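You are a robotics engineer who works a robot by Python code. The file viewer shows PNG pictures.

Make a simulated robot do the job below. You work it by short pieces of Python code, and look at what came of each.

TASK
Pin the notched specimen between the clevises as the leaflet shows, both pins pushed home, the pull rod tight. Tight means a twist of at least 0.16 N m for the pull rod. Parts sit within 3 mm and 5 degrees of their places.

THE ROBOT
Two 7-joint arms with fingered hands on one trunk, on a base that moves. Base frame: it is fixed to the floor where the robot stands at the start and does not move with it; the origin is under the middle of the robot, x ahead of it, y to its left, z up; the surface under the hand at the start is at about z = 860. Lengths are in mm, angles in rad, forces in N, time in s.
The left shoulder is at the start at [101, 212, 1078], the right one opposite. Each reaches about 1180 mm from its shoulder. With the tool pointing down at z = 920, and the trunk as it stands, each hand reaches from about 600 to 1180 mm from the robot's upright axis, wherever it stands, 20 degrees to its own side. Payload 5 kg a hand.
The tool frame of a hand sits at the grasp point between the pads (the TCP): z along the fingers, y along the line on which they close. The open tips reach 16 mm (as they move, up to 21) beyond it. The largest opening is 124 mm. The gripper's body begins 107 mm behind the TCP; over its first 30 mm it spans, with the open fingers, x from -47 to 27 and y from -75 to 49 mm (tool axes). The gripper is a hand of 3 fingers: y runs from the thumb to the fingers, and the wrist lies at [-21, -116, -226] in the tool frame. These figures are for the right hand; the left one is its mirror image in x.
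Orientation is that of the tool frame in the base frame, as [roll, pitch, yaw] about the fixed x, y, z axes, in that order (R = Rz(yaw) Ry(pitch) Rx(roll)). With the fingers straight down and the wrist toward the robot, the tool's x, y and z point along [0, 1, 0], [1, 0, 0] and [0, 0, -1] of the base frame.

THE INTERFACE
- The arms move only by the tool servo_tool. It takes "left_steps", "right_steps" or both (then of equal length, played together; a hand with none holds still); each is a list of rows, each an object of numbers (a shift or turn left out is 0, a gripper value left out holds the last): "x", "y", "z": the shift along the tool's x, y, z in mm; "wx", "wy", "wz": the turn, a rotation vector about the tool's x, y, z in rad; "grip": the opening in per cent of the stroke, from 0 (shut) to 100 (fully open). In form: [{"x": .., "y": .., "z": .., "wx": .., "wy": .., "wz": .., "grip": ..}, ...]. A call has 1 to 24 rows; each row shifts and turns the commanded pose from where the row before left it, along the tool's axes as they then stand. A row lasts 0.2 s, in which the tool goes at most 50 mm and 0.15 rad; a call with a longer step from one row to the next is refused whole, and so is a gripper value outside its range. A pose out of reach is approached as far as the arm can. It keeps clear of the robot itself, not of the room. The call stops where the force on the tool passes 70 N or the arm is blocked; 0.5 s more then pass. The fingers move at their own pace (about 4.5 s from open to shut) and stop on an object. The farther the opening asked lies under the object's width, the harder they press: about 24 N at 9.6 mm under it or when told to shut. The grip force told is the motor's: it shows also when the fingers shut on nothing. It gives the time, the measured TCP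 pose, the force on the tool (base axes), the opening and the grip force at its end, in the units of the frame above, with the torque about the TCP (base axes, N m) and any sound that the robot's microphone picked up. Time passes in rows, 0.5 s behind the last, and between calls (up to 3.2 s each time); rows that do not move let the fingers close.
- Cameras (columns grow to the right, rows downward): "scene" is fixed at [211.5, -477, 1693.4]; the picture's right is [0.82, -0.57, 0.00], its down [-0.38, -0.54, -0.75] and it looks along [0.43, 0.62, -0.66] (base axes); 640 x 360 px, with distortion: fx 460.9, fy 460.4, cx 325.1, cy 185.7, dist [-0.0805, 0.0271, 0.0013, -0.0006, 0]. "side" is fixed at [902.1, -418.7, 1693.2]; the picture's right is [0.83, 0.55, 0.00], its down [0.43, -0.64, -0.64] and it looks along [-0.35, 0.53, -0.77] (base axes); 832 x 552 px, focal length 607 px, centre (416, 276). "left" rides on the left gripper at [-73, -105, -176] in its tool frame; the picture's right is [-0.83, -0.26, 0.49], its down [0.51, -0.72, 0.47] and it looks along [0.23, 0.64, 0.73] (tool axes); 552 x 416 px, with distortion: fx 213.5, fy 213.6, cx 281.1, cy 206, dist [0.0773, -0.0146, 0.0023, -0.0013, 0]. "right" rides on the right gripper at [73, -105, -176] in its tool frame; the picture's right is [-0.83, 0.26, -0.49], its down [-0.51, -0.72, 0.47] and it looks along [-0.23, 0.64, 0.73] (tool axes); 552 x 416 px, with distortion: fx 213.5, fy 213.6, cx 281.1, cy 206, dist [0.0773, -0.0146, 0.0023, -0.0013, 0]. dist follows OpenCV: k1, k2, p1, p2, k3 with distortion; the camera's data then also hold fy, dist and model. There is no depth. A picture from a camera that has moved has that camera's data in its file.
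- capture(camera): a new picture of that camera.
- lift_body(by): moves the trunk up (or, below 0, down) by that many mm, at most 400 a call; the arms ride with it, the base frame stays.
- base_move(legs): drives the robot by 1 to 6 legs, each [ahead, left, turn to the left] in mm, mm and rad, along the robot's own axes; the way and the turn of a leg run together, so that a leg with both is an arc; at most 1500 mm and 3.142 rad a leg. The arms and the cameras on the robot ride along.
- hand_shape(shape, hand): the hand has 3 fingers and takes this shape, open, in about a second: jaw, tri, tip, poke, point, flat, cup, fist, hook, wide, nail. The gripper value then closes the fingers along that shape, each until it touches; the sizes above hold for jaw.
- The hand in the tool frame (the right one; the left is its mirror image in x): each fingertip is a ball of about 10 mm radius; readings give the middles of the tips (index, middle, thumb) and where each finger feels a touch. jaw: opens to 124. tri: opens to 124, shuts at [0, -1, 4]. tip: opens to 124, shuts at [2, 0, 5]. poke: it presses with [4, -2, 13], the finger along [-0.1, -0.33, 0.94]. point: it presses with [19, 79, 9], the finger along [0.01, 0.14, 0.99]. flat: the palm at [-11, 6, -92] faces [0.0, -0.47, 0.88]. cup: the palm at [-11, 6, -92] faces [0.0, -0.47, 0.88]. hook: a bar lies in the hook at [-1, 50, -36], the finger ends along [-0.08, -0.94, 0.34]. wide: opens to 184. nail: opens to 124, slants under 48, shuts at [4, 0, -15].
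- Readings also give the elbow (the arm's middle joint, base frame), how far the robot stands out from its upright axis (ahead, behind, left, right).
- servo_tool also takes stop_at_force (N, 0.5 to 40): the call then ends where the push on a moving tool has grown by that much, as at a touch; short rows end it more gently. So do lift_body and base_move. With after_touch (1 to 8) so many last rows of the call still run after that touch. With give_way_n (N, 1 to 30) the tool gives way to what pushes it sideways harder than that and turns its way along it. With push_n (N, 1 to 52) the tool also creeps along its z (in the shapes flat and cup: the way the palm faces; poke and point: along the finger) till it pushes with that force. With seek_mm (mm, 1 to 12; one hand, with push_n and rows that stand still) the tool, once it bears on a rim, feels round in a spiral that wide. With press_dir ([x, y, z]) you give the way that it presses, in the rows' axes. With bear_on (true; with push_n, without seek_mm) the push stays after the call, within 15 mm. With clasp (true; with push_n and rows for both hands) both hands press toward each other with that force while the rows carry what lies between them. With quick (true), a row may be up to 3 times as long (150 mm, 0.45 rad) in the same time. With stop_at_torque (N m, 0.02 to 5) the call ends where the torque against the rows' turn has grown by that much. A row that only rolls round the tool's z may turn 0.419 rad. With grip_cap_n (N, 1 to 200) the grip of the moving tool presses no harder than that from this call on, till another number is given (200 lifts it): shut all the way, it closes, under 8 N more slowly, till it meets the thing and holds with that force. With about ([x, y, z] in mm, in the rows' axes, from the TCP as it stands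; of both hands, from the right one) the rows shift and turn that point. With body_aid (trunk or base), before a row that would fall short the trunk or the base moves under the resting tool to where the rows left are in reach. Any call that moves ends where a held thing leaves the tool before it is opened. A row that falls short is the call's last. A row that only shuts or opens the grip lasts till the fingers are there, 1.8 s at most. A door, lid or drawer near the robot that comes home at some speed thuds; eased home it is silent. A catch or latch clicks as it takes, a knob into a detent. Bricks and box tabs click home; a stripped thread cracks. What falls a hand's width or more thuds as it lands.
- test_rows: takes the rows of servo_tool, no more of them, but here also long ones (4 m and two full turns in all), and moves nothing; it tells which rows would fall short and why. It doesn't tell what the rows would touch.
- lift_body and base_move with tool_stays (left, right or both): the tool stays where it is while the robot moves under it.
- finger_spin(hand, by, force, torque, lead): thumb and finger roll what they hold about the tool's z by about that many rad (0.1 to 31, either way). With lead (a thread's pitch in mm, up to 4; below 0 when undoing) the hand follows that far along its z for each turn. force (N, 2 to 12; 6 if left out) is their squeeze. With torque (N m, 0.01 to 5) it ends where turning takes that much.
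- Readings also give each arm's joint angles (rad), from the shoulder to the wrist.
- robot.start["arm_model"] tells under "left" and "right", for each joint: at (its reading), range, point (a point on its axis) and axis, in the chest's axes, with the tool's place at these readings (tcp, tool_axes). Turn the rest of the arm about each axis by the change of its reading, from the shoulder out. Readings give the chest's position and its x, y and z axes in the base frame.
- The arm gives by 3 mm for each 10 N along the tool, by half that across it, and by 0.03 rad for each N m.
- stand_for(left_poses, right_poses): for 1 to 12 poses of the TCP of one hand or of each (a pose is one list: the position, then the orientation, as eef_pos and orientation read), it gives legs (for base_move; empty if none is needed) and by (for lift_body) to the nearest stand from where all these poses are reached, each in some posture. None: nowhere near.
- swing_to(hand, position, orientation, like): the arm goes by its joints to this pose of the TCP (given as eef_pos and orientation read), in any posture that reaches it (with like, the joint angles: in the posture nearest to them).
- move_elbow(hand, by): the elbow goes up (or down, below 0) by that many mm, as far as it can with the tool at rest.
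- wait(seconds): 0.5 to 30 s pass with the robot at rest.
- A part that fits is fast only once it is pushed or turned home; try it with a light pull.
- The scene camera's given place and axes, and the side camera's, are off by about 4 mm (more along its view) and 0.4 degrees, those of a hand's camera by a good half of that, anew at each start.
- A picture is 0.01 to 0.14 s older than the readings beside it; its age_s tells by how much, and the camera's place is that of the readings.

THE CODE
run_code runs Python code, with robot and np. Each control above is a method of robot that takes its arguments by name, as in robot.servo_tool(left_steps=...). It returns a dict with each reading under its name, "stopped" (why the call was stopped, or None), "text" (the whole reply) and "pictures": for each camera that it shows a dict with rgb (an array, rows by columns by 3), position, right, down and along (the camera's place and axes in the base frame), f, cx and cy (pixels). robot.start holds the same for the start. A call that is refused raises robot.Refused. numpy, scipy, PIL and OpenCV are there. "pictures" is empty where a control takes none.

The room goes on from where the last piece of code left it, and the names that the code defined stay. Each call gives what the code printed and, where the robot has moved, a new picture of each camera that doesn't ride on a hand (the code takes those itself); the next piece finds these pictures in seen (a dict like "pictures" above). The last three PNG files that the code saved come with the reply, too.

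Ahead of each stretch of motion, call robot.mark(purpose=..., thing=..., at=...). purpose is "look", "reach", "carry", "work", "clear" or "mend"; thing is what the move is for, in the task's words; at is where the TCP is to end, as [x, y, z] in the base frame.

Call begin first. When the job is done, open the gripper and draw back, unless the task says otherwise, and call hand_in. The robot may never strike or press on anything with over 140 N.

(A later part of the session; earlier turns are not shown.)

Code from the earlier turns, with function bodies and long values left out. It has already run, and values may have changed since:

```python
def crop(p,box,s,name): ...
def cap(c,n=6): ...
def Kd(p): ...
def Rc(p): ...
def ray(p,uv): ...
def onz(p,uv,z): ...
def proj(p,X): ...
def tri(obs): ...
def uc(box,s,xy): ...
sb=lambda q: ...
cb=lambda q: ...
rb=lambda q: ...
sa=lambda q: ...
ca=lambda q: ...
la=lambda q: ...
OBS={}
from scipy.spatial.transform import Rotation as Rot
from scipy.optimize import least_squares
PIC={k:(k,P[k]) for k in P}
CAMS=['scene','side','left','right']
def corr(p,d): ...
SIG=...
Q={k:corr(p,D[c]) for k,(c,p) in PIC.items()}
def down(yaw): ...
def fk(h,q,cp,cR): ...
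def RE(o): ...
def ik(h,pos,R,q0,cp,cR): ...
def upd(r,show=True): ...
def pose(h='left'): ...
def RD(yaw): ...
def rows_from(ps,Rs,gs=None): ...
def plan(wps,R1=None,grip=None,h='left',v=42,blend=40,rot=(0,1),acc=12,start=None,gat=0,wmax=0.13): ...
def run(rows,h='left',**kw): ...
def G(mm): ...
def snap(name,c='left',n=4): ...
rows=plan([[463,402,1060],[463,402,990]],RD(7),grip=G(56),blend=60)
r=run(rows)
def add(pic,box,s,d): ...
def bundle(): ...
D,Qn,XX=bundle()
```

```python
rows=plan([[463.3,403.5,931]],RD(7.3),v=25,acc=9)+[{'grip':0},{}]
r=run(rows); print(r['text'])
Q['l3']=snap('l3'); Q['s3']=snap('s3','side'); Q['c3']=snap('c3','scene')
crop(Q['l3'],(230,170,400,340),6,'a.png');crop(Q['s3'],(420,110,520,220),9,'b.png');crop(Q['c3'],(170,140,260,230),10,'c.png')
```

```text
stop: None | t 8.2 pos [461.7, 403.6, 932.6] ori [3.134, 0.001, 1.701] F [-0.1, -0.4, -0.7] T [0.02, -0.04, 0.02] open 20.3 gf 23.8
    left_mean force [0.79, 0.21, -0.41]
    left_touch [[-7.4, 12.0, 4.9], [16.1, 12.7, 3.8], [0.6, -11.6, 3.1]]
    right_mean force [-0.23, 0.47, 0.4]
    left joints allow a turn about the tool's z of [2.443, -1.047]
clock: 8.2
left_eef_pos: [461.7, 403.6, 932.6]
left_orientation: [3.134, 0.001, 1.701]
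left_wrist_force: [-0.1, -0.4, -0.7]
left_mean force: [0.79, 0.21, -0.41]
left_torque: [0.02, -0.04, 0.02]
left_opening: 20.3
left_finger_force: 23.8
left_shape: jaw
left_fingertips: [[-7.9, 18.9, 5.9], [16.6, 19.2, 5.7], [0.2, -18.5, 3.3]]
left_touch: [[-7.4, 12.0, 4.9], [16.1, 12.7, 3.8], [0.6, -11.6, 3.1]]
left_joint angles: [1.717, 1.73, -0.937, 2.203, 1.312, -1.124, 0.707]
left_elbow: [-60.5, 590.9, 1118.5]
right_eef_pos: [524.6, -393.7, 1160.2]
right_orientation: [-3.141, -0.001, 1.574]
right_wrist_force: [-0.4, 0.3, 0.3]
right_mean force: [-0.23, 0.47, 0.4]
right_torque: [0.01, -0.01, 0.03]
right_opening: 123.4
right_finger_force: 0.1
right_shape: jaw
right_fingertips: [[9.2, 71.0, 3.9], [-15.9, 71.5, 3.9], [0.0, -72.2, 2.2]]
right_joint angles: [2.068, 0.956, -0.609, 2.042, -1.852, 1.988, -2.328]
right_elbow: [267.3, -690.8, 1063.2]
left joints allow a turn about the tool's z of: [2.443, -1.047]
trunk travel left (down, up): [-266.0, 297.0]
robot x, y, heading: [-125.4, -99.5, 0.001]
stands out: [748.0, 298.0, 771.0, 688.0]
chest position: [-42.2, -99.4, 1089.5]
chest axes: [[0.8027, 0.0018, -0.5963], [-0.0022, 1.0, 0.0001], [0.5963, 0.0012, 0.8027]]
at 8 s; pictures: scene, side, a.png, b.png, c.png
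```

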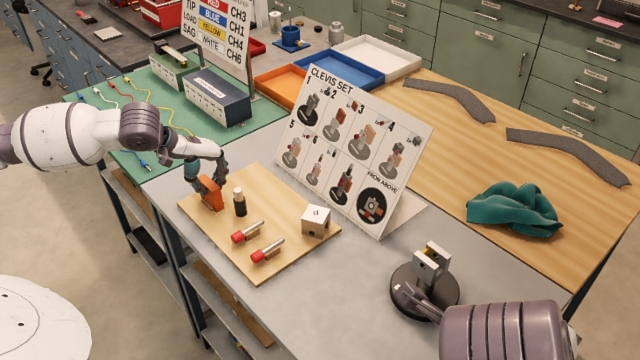

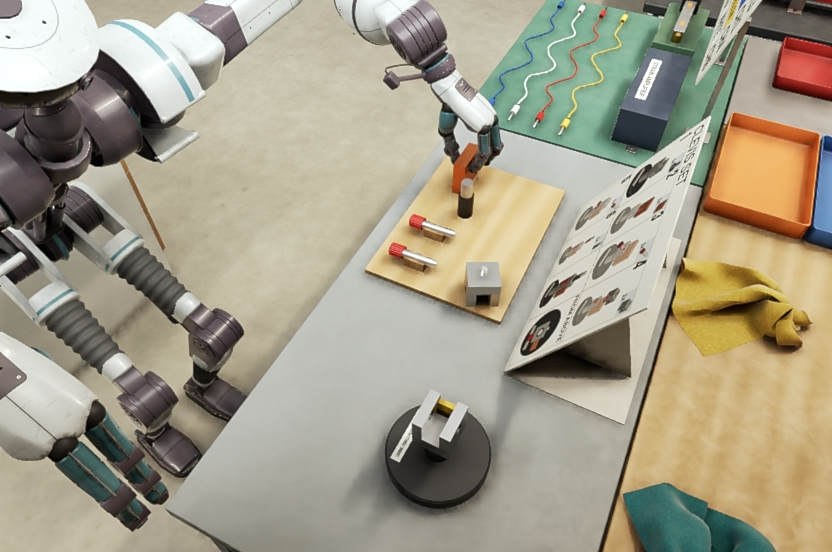

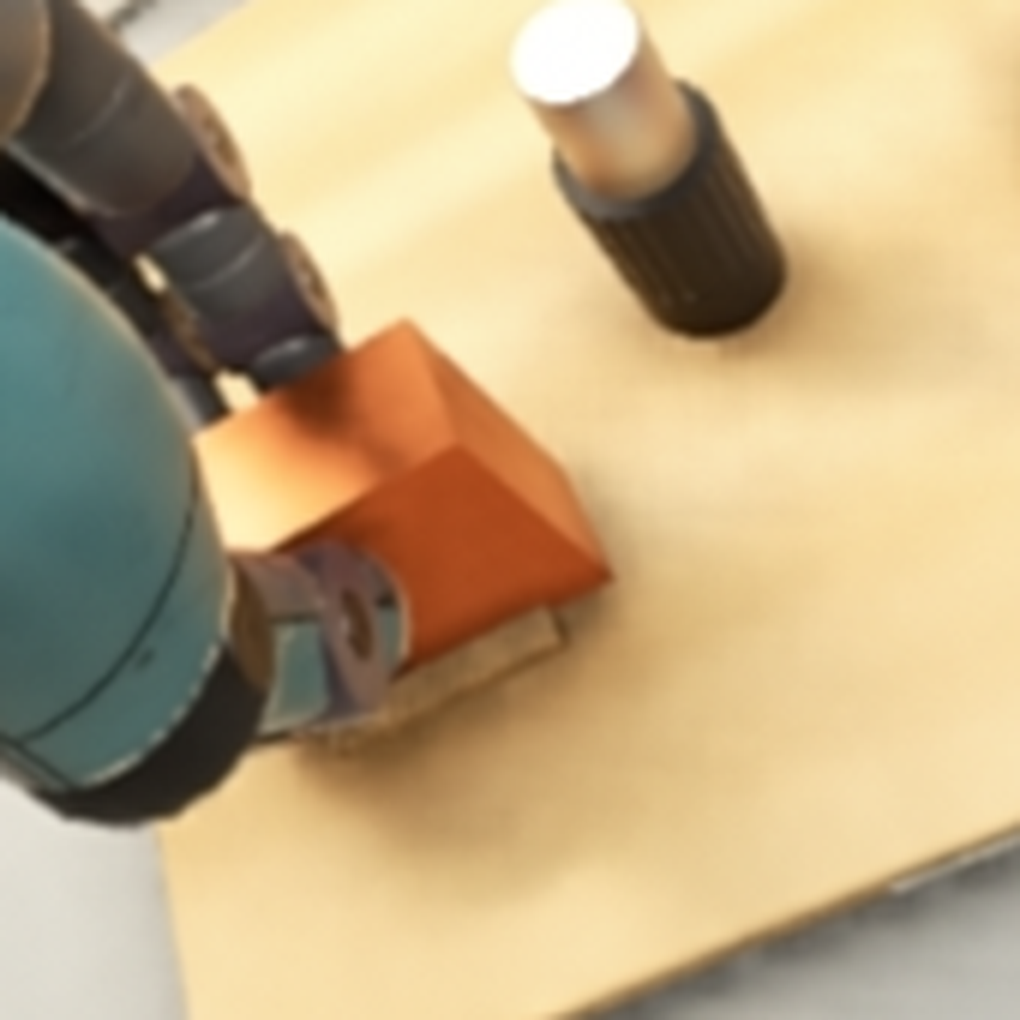

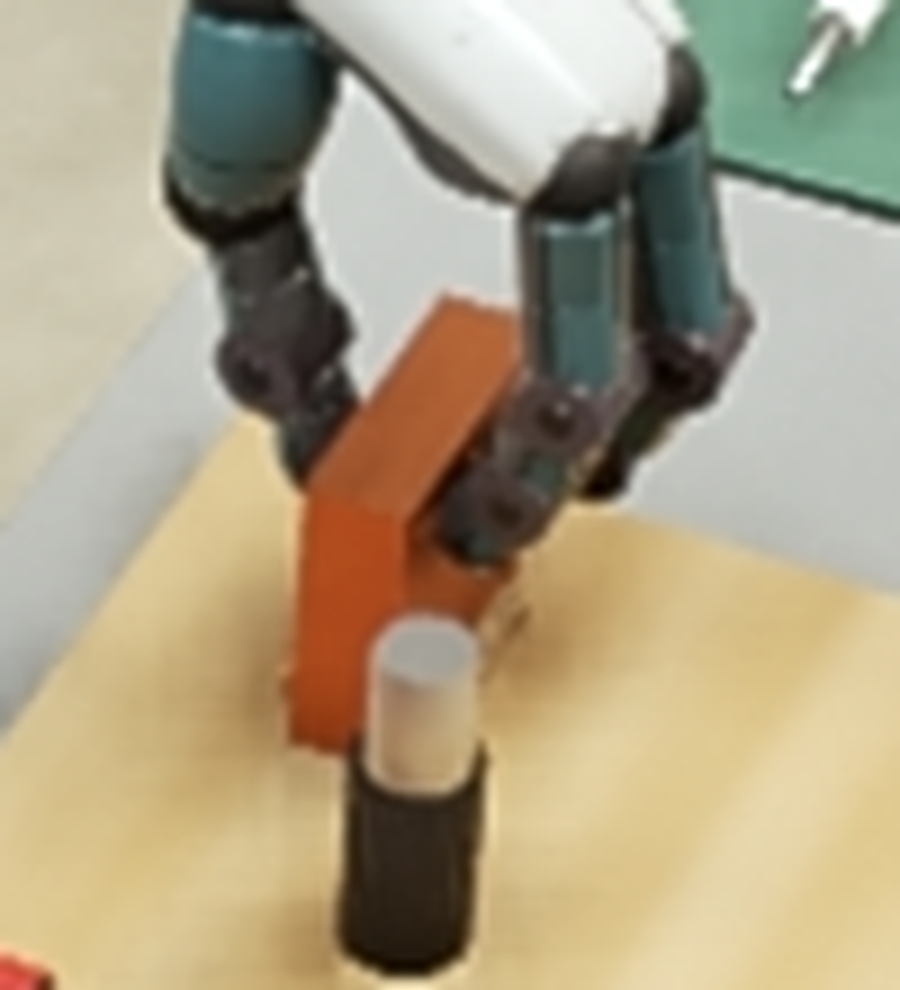

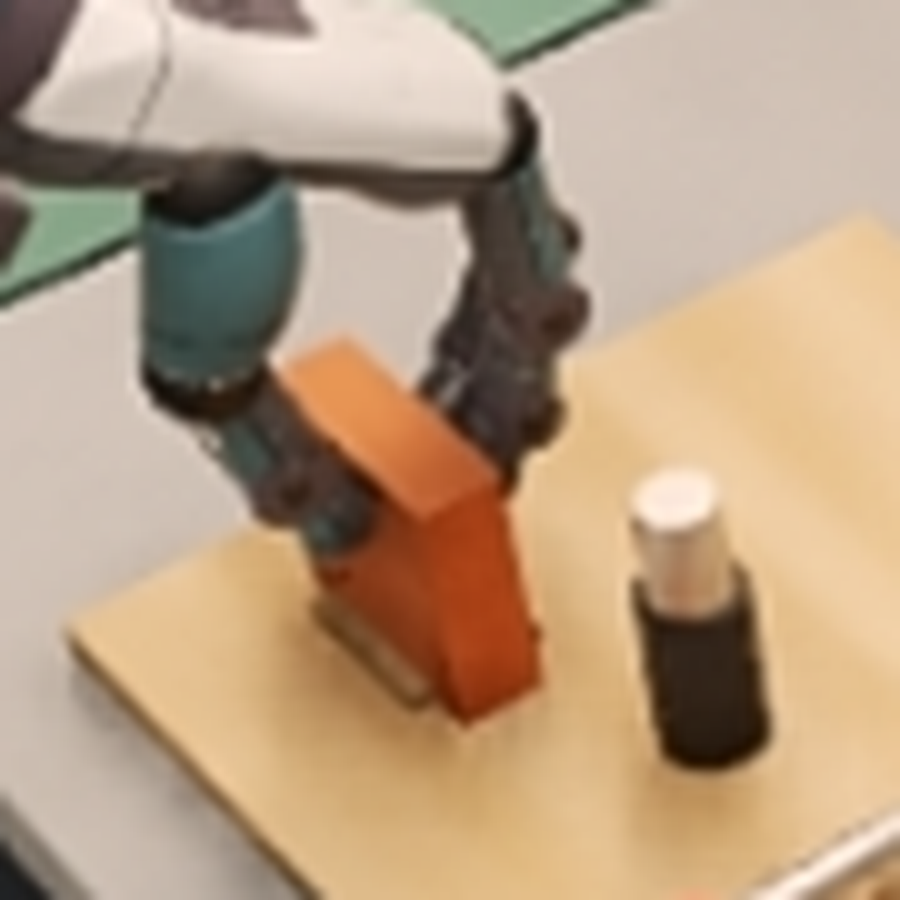

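```python
add('l3',(230,170),6,{'s1':(458,446),'s2':(407,317),'s1b':(615,576),'rodtop':(576,48)})
grasp_pose=pose()
cyaw=5.7; cc=np.array([725.8,-102.8,0])
def CL(x,y,z):
    a=np.radians(cyaw); return cc+np.array([x*np.cos(a)-y*np.sin(a),x*np.sin(a)+y*np.cos(a),z])
def toCL(P_):
    a=np.radians(cyaw); d=np.array(P_)-cc; return np.array([d[0]*np.cos(a)+d[1]*np.sin(a),-d[0]*np.sin(a)+d[1]*np.cos(a),d[2]])
p,R=pose()
robot.mark(purpose='carry',thing='notched specimen',at=CL(0,-28,1015).tolist())
rows=plan([p+[0,0,125],CL(0,-31.5,1100),CL(0,-31.5,1060)],RD(cyaw),blend=50,rot=(0.15,0.9),acc=9)
print(len(rows),robot.test_rows(left_steps=rows)['text'])
r=run(rows); print(r['left_touch'],r['left_joint angles'],toCL(pose()[0]))
Q['l4']=snap('l4'); Q['s4']=snap('s4','side'); Q['c4']=snap('c4','scene'); Q['r4']=snap('r4','right')
crop(Q['l4'],(230,180,380,330),7,'a.png');crop(Q['s4'],(380,350,500,480),8,'b.png');crop(Q['r4'],(70,50,180,170),9,'c.png')
```

```text
22 every row is in reach
left fingertips at the last pose, as now bent (base frame): [[749.0, -140.0, 1056.0], [747.0, -117.0, 1056.0], [711.0, -136.0, 1058.0]]
stop: None | t 13.9 pos [730.6, -133.8, 1059.9] ori [-3.138, 0.004, 1.666] F [0.5, 0.5, -9.7] T [-0.01, -0.03, 0.03] open 19.2 gf 24.3
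    left_touch [[-8.3, 11.9, 4.8], [16.6, 12.4, 4.9], [-0.9, -11.8, 2.8]]
    left joints allow a turn about the tool's z of [2.443, -1.92]
[[-8.3, 11.9, 4.8], [16.6, 12.4, 4.9], [-0.9, -11.8, 2.8]] [2.25, 0.34, -1.178, 1.532, 0.974, -1.738, 1.115] [   1.697  -31.323 1059.9  ]
at 14 s; pictures: scene, side, a.png, b.png, c.png
```

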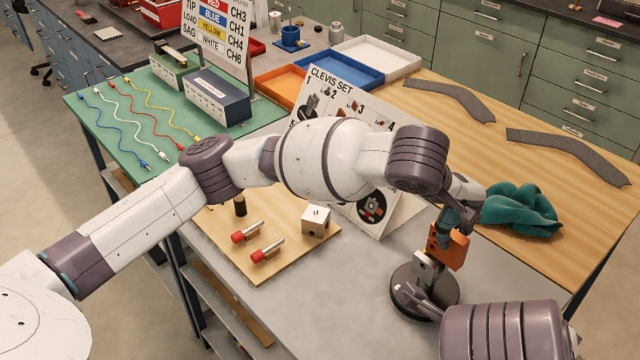

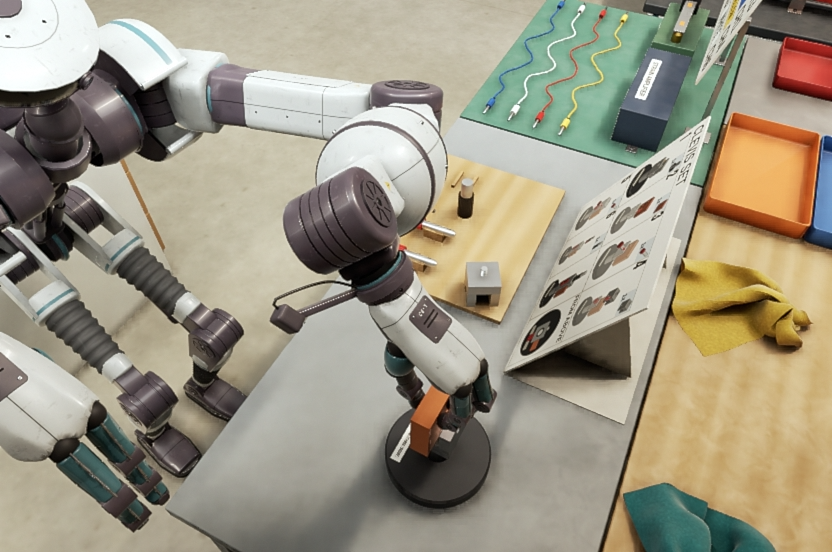

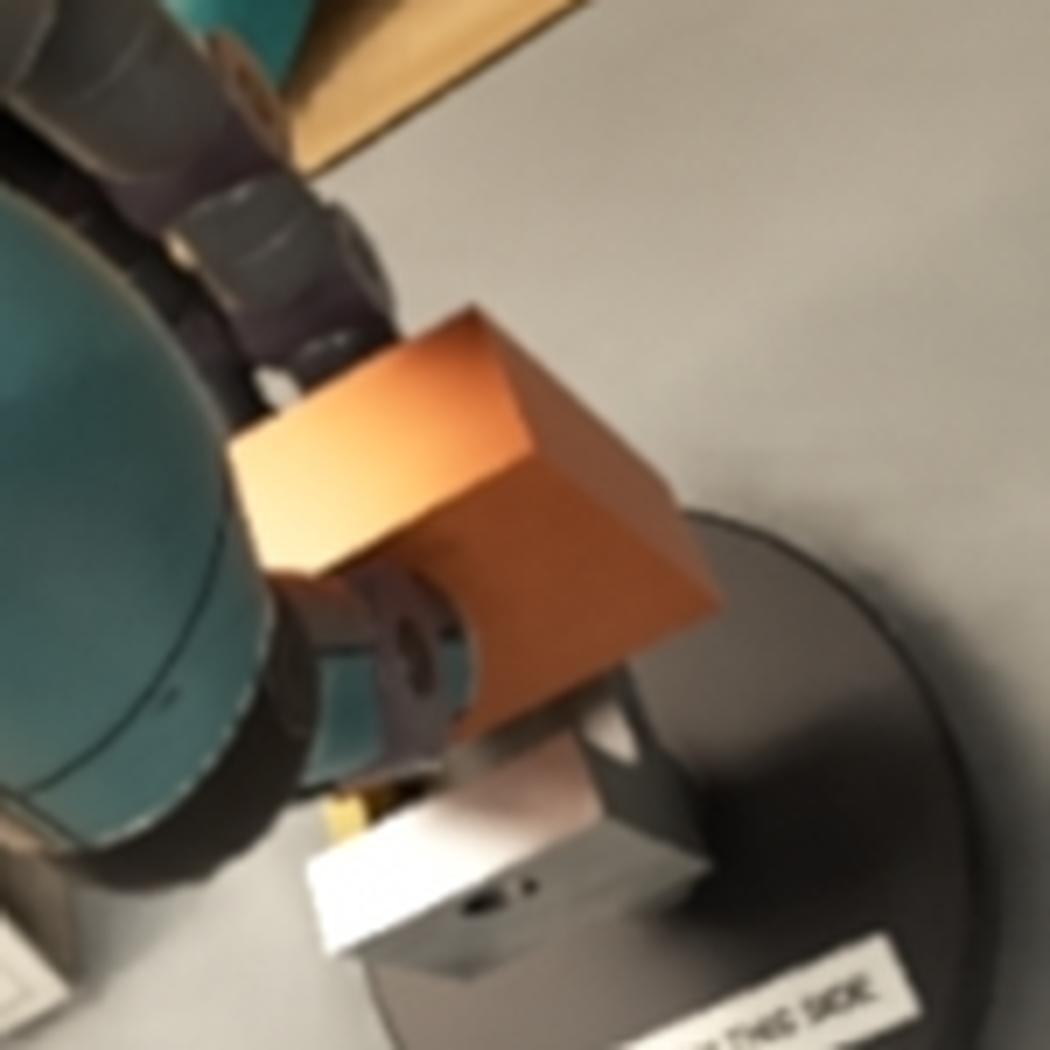

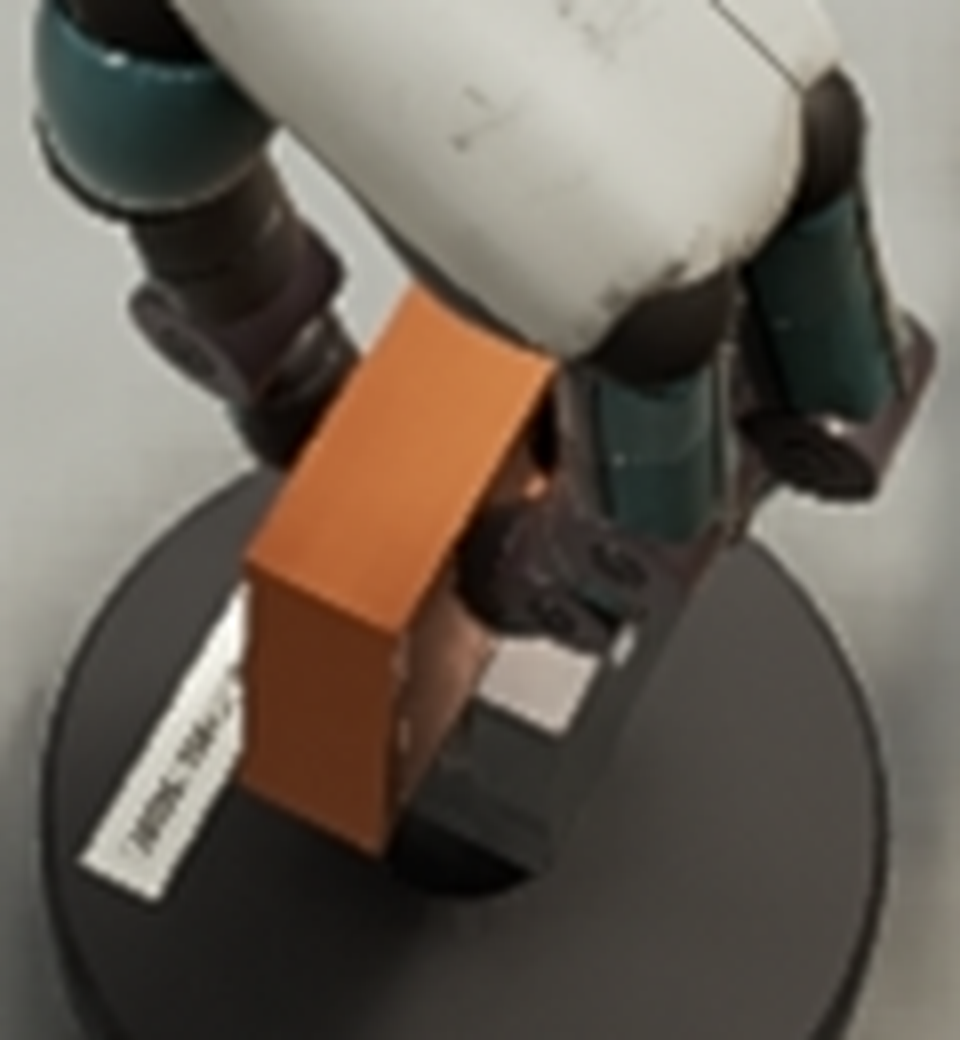

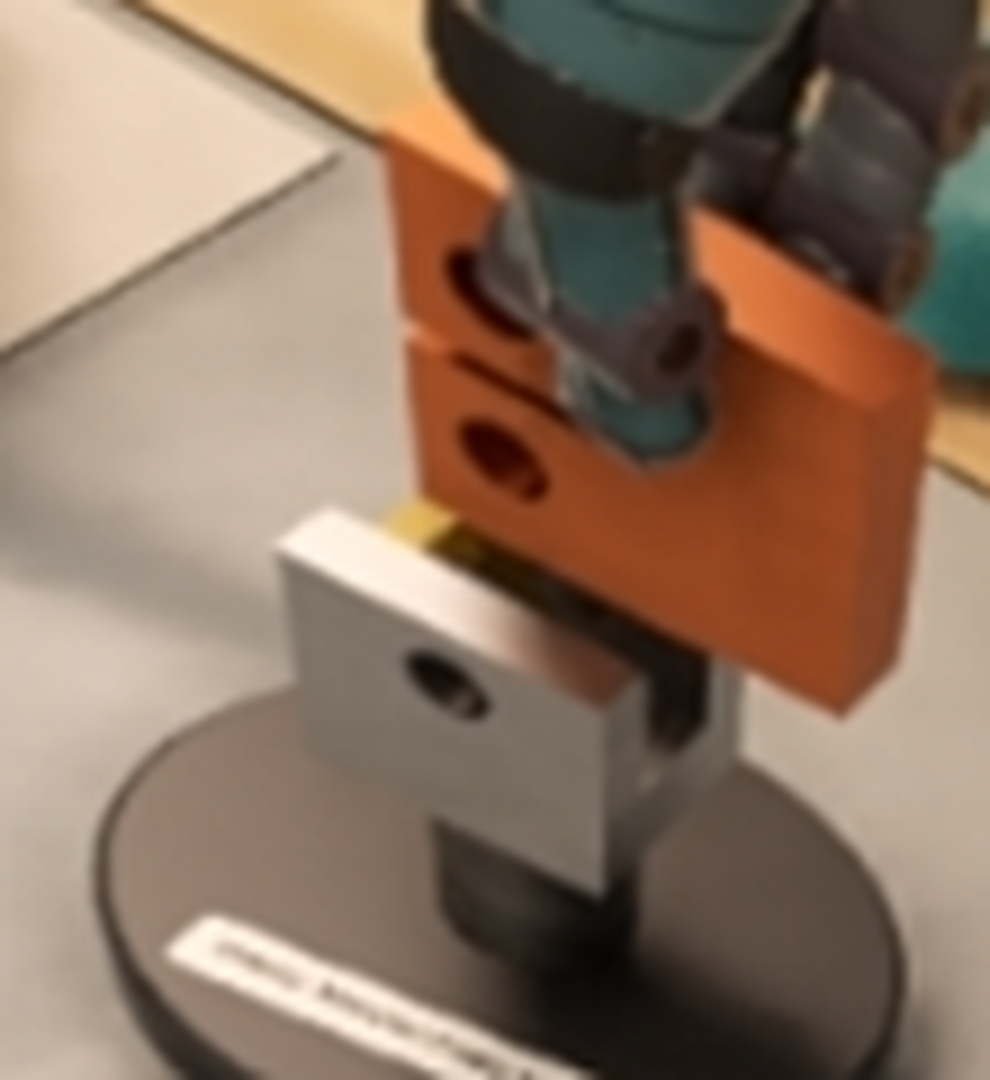

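```python
add('l4',(230,180),7,{'no+':(326,955),'ni+':(304,863),'no-':(606,819),'lab1':(922,1015),'lab2':(882,931),'nob+':(468,982),'nob-':(713,866),'holeN':(501,896),'floorN':(637,767)})
add('r4',(70,50),9,{'no+':(274,547),'ni+':(326,507),'no-':(603,709),'nob-':(601,898),'holeN':(447,685),'lab3':(165,951),'lab4':(211,914)})
add('s4',(380,350),8,{'fo-':(560,736),'fi-':(476,697),'lab1':(79,860),'lab2':(157,902)})
add('l4',(230,180),7,{'h1':(535,449),'h2':(474,299),'h1b':(722,604)})
add('s4',(380,350),8,{'h1':(245,557),'h2':(398,633),'h1b':(240,782),'h2b':(381,858)})
add('r4',(70,50),9,{'h1':(872,412),'h2':(938,362),'h1b':(842,719),'h2b':(899,665),'h4':(381,137)})
D,Qn,XX=bundle(); Q.update(Qn)
for c in D: print(c,D[c][:3],np.degrees(D[c][3:]))
for n in XX:
    if n[0] in 'nfh' : print(n,toCL(XX[n]).round(1))
def onplane(p,uv,P0,n):
    o,v=ray(p,uv); return o+v*np.dot(P0-o,n)/np.dot(v,n)
ex=CL(1,0,0)-cc; ey=CL(0,1,0)-cc; ez=np.array([0,0,1.])
for nm,q in [('hole',(504,461)),('4b',(424,497)),('4',(381,137)),('1',(872,412)),('1b',(842,719))]:
    print(nm,toCL(onplane(Q['r4'],uc((70,50),9,q),CL(-10.5,0,0),ex)))
print('stop',toCL(onplane(Q['r1'],uc((75,90),10,(465,177)),CL(12.7,0,0),ex)),toCL(onplane(Q['r1'],uc((75,90),10,(422,152)),CL(12.7,0,0),ex)),toCL(onplane(Q['right'],rb((512,197)),CL(12.7,0,0),ex)))
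crop(Q['c4'],(400,200,490,290),11,'a.png')
```

```text
rms 0.2543139604888818 pic [[-0.6  0.3 -0.   0.1  0.9 -0.1]
 [ 1.1  0.4  0.1  0.6 -0.7 -0.6]
 [ 0.3 -0.1  0.1 -0.  -0.5  0. ]
 [-0.4 -0.1  0.2 -0.1 -0.2  0.3]
 [ 0.4  0.  -0.   0.1 -0.5  0.1]
 [-0.3 -0.6 -0.  -0.6  0.5  0.8]
 [ 1.1 -0.2  0.  -0.3 -0.7 -0.6]
 [-1.9  0.2 -0.   0.3  0.9 -0.1]]
scene [-2.232 -1.557  0.358] [-0.085  0.102  0.012]
side [-0.144 -0.793 -2.213] [0.013 0.23  0.167]
left [-0.464 -0.855  3.066] [-0.039 -0.139 -0.115]
right [0.508 1.322 0.162] [ 0.099 -0.08   0.014]
no+ [-26.7  26.  987.6]
no- [-26.8 -28.  986.9]
ni+ [-12.4  26.3 987.5]
ni- [-12.6 -28.3 988. ]
fi+ [ 13.1  26.3 987.2]
fi- [ 12.9 -28.3 987. ]
fo+ [ 27.   25.9 988.2]
fo- [ 27.2 -28.3 987.5]
holeN [-27.   -1.2 974.1]
holeF [ 12.9  -1.  973.6]
floorN [-12.3 -28.3 954.4]
floorF [ 12.6 -28.  954.3]
nob+ [-27.1  25.4 934.2]
nob- [-26.9 -28.3 932.9]
h1 [  -9.5  -61.8 1071.7]
h2 [  14.8  -61.9 1071.1]
h1b [ -10.   -62.9 1000. ]
h2b [ 13.8 -62.9 997.7]
hole [ -10.5     -3.355 1018.871]
4b [ -10.5     10.578 1000.372]
4 [ -10.5     11.985 1069.901]
1 [ -10.5    -62.256 1072.782]
1b [ -10.5    -63.082 1000.554]
stop [ 12.7    18.906 975.668] [ 12.7    25.705 976.157] [ 12.7    18.682 975.362]
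at 14 s; pictures: a.png
```

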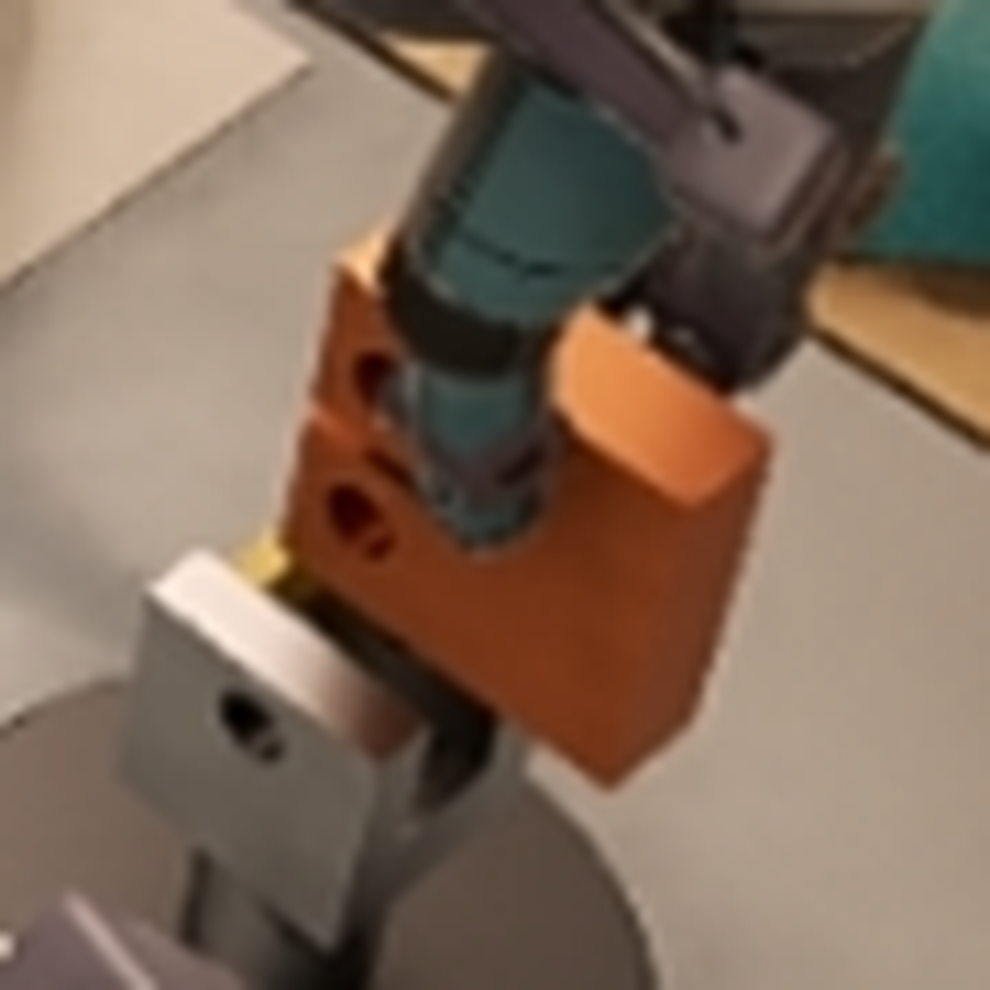

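```python
cc=CL(0.1,-1.0,0)
def st():
    p,R=pose(); print('  local',toCL(p).round(2),'rot err',np.degrees(Rot.from_matrix(R@Rgoal.T).as_rotvec()).round(2))
Rgoal=RD(cyaw)
st()
r=run(plan([CL(-0.2,-30.2,1051)],Rot.from_rotvec(ex*0.006).as_matrix()@RD(cyaw),v=4,acc=3),stop_at_force=4); st()
Q['l5']=snap('l5'); Q['s5']=snap('s5','side'); 
crop(Q['l5'],(230,180,380,330),7,'a.png');crop(Q['s5'],(380,350,500,480),8,'b.png')
```

```text
local [   1.6   -30.32 1059.9 ] rot err [-0.25  0.18 -0.25]
stop: None | t 14.9 pos [728.8, -135.3, 1051.4] ori [-3.141, -0.003, 1.667] F [-0.6, 0.0, -11.5] T [-0.01, 0.0, 0.0] open 19.2 gf 24.0
    left_touch [[-7.5, 12.1, 5.1], [15.9, 11.7, 5.3], [-1.1, -11.8, 3.7]]
    left joints allow a turn about the tool's z of [2.443, -1.92]
  local [  -0.34  -31.64 1051.4 ] rot err [ 0.17  0.05 -0.19]
at 15 s; pictures: scene, side, a.png, b.png
```

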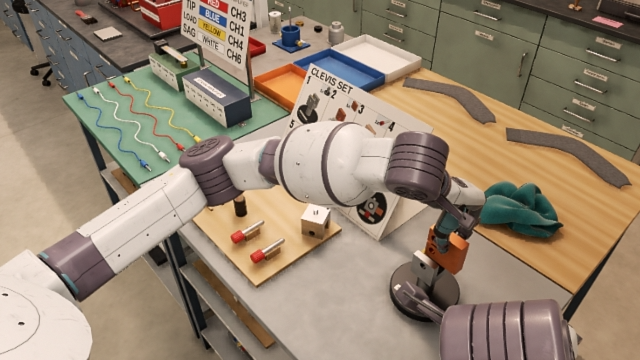

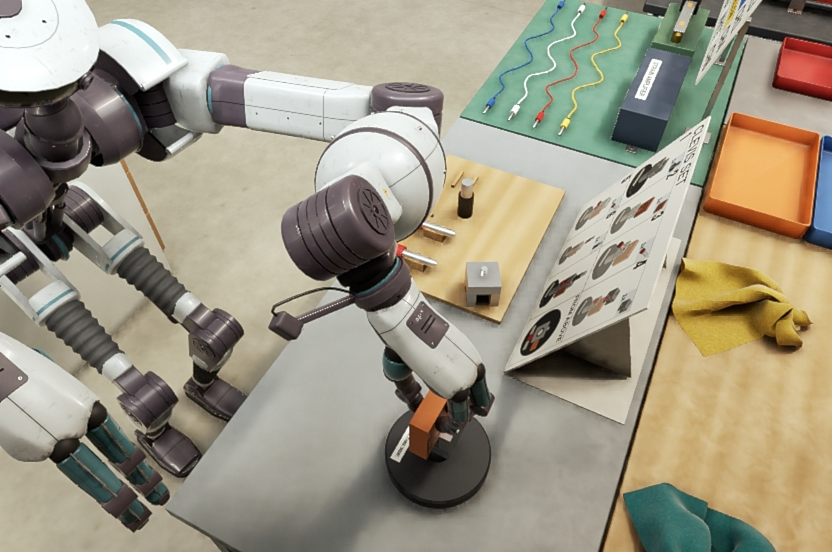

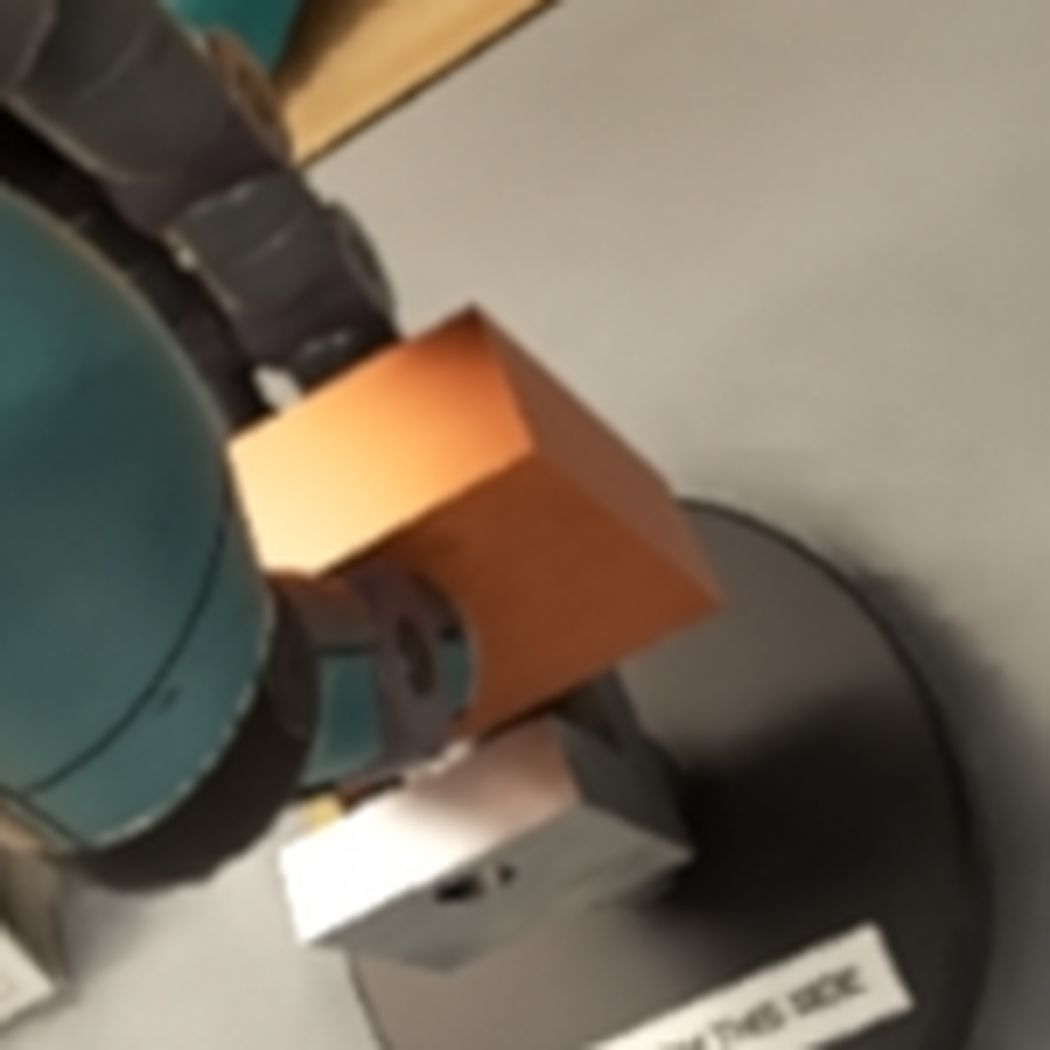

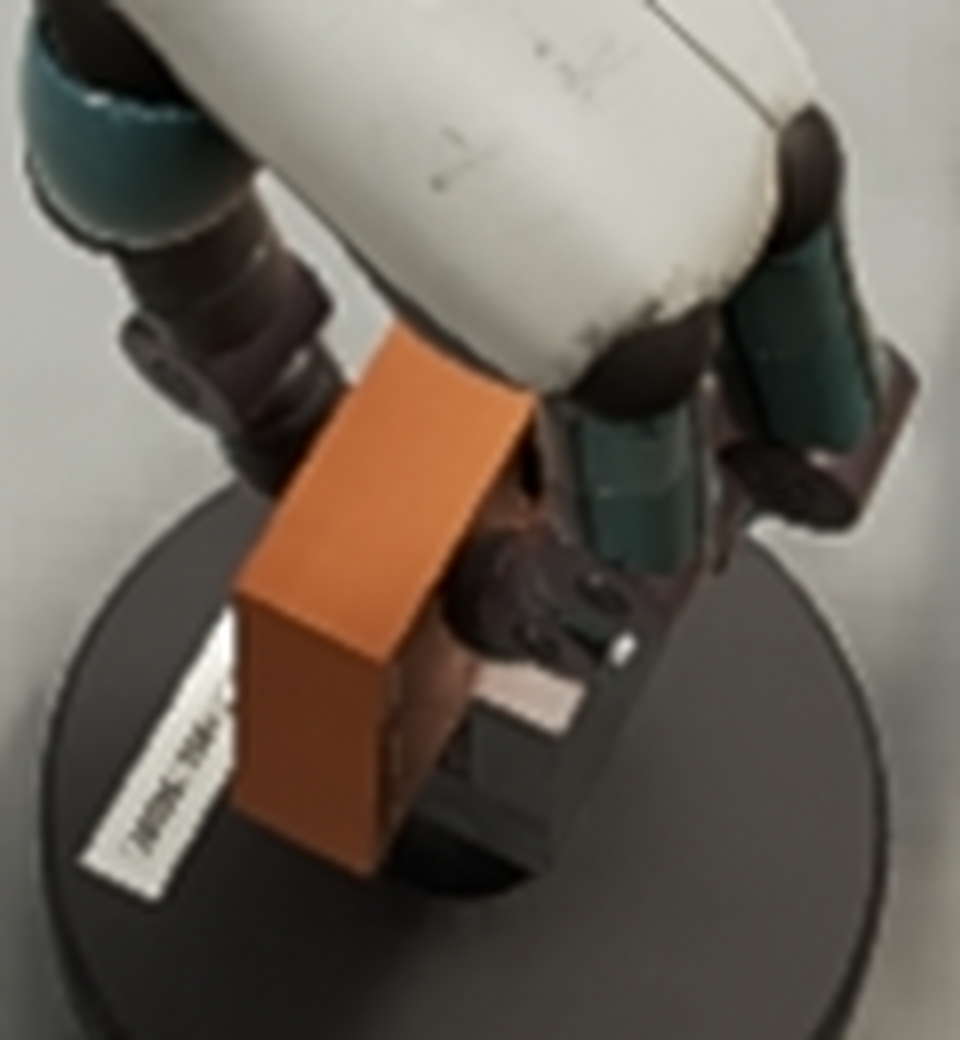

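```python
for nm,q,z in [('1b',(232,808),991),('2b',(371,882),991),('1',(232,587),1063),('2',(383,663),1063)]:
    print(nm,toCL(onz(Q['s5'],uc((380,350),8,q),z)))
def rel(d,**kw):
    p,R=pose(); return plan([p+d[0]*ex+d[1]*ey+d[2]*ez],**kw)
r=run(rel([0,1.0,-38],v=4,acc=2),stop_at_force=5); st()
```

```text
1b [-11.224 -62.947 991.   ]
2b [ 12.869 -63.335 991.   ]
1 [ -11.036  -61.68  1063.   ]
2 [  13.049  -61.815 1063.   ]
stop: stopped in row 4 (left hand): the force on the tool changed by as much as was asked; the commanded pose now lies on the row's line, as far along as the tool got | t 16.2 pos [728.3, -134.0, 1048.7] ori [-3.141, -0.003, 1.667] F [0.1, 0.4, -9.5] T [-0.01, -0.04, 0.02] open 19.3 gf 24.2
    left_touch [[-7.5, 11.7, 4.9], [16.2, 11.4, 4.4], [0.0, -11.9, 3.4]]
    left joints allow a turn about the tool's z of [2.443, -1.92]
    stopped in row 4 (left hand) the force on the tool changed by as much as was asked; the commanded pose now lies on the row's line, as far along as the tool got
  local [  -0.71  -30.29 1048.7 ] rot err [ 0.17  0.05 -0.19]
at 16 s; pictures: scene, side
```

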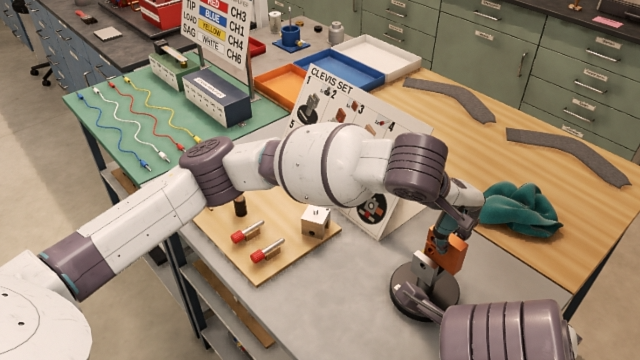

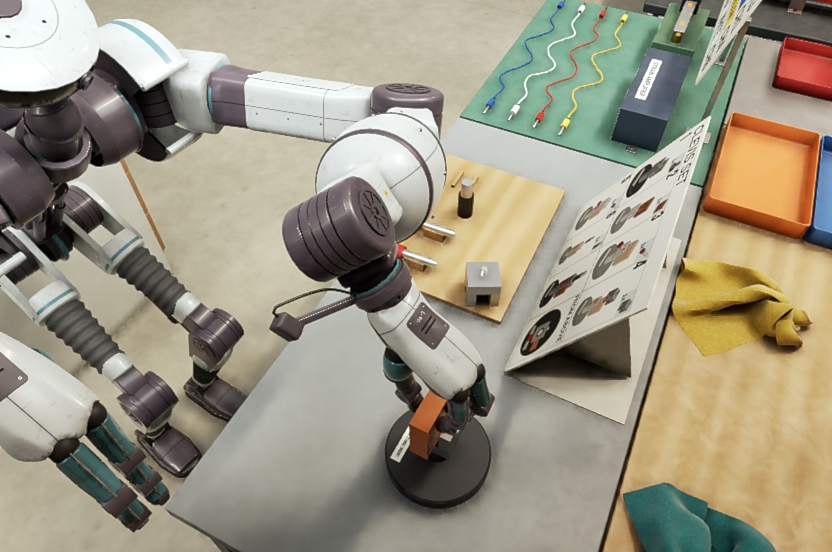

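```python
from scipy.ndimage import map_coordinates
Q['l6']=snap('l6'); Q['s6']=snap('s6','side'); Q['r6']=snap('r6','right'); Q['c6']=snap('c6','scene')
def edgepts(p,A,B,t0=.12,t1=.88,w=2.0,n=None):
    a,b=proj(p,[A,B]); Ln=np.linalg.norm(b-a); n=n or max(3,int(Ln*(t1-t0)/1.5))
    im=p['rgb'].astype(float); out=[]
    for t in np.linspace(t0,t1,n):
        u,u2=proj(p,[A+(B-A)*t,A+(B-A)*(t+.01)]); d=(u2-u)/np.linalg.norm(u2-u); nn=np.array([-d[1],d[0]])
        s=np.arange(-w-.5,w+.51,.1); prof=0
        for k in(-.6,0,.6):
            xy=u+np.outer(s,nn)+k*d
            prof=prof+np.stack([map_coordinates(im[max(0,int(u[1])-12):int(u[1])+13,max(0,int(u[0])-12):int(u[0])+13,c],[xy[:,1]-max(0,int(u[1])-12),xy[:,0]-max(0,int(u[0])-12)],order=3,mode='nearest') for c in range(3)],1)/3
        g=np.linalg.norm(prof[10:]-prof[:-10],axis=1); i=np.argmax(g)
        if 0<i<len(g)-1 and g[i]>8: out.append(u+nn*s[i+5])
    return np.array(out)
def edgez(p,A,B,name='',**kw):
    U=edgepts(p,CL(*A),CL(*B),**kw)
    if len(U)<2: print(name,'none'); return
    W=np.array([toCL(onz(p,u,A[2])) for u in U])
    if abs(A[0]-B[0])<abs(A[1]-B[1]):
        k=np.polyfit(W[:,1],W[:,0],1); print(name,'x=%.2f at y=%.1f yaw=%.2f sd=%.2f n=%d'%(W[:,0].mean(),W[:,1].mean(),-np.degrees(k[0]),np.std(W[:,0]-np.polyval(k,W[:,1])),len(W)))
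    else:
        k=np.polyfit(W[:,0],W[:,1],1); print(name,'y=%.2f at x=%.1f yaw=%.2f sd=%.2f n=%d'%(W[:,1].mean(),W[:,0].mean(),np.degrees(k[0]),np.std(W[:,1]-np.polyval(k,W[:,0])),len(W)))
for k in ['side','scene','right','r1']:
    for x in(-27,-12.7,12.7,27): edgez(Q[k],(x,-27,987.5),(x,27,987.5),k)
for k in ['l4','l5','l6']:
    edgez(Q[k],(-27,-27,987.5),(-27,27,987.5),k); edgez(Q[k],(-12.7,-27,987.5),(-12.7,27,987.5),k)
print('spec')
edgez(Q['s6'],(-11,-61,1060),(-11,12,1060),'s6');edgez(Q['s6'],(13,-61,1060),(13,5,1060),'s6')
edgez(Q['l6'],(-11,-61,1060),(-11,-15,1060),'l6');edgez(Q['l6'],(13,-61,1060),(13,-15,1060),'l6');edgez(Q['l6'],(-11.5,-61,988),(-11.5,-30,988),'l6b')
crop(Q['l6'],(260,240,350,330),11,'a.png');crop(Q['s6'],(400,390,470,470),12,'b.png');crop(Q['r6'],(90,80,180,160),11,'c.png')
```

```text
side x=-27.96 at y=0.1 yaw=-1.92 sd=0.28 n=19
side x=-12.27 at y=0.7 yaw=0.45 sd=0.48 n=18
side x=11.87 at y=0.0 yaw=0.64 sd=0.09 n=19
side x=27.21 at y=-0.0 yaw=0.38 sd=0.14 n=19
scene x=-27.09 at y=-0.0 yaw=0.32 sd=0.14 n=13
scene x=-11.49 at y=0.3 yaw=0.44 sd=0.27 n=13
scene x=12.28 at y=-0.1 yaw=0.44 sd=0.16 n=13
scene x=27.75 at y=0.2 yaw=0.05 sd=0.09 n=13
right x=-27.20 at y=-0.1 yaw=0.23 sd=0.14 n=22
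right x=-11.62 at y=0.3 yaw=0.08 sd=0.19 n=21
right x=12.41 at y=-0.1 yaw=0.51 sd=0.12 n=20
right x=27.79 at y=0.2 yaw=-0.01 sd=0.17 n=20
r1 x=-27.45 at y=-0.1 yaw=-0.27 sd=0.17 n=20
r1 x=-11.48 at y=0.3 yaw=0.24 sd=0.22 n=20
r1 x=11.92 at y=-0.2 yaw=0.03 sd=0.15 n=19
r1 x=27.63 at y=0.1 yaw=-0.31 sd=0.19 n=18
l4 x=-27.54 at y=-0.1 yaw=0.59 sd=0.12 n=22
l4 x=-12.48 at y=0.1 yaw=-1.93 sd=0.39 n=21
l5 x=-27.52 at y=-0.1 yaw=0.19 sd=0.11 n=22
l5 x=-12.11 at y=2.2 yaw=-0.03 sd=0.54 n=16
l6 x=-28.01 at y=-0.2 yaw=0.45 sd=0.11 n=22
l6 x=-12.78 at y=-4.1 yaw=-1.68 sd=0.66 n=17
spec
s6 x=-11.58 at y=-29.4 yaw=-0.97 sd=0.63 n=24
s6 x=13.17 at y=-28.7 yaw=-1.09 sd=0.32 n=25
l6 x=-12.32 at y=-39.8 yaw=-2.79 sd=0.70 n=22
l6 x=12.07 at y=-38.2 yaw=-1.15 sd=0.21 n=22
l6b x=-11.94 at y=-45.5 yaw=0.80 sd=0.09 n=13
at 16 s; pictures: a.png, b.png, c.png
```

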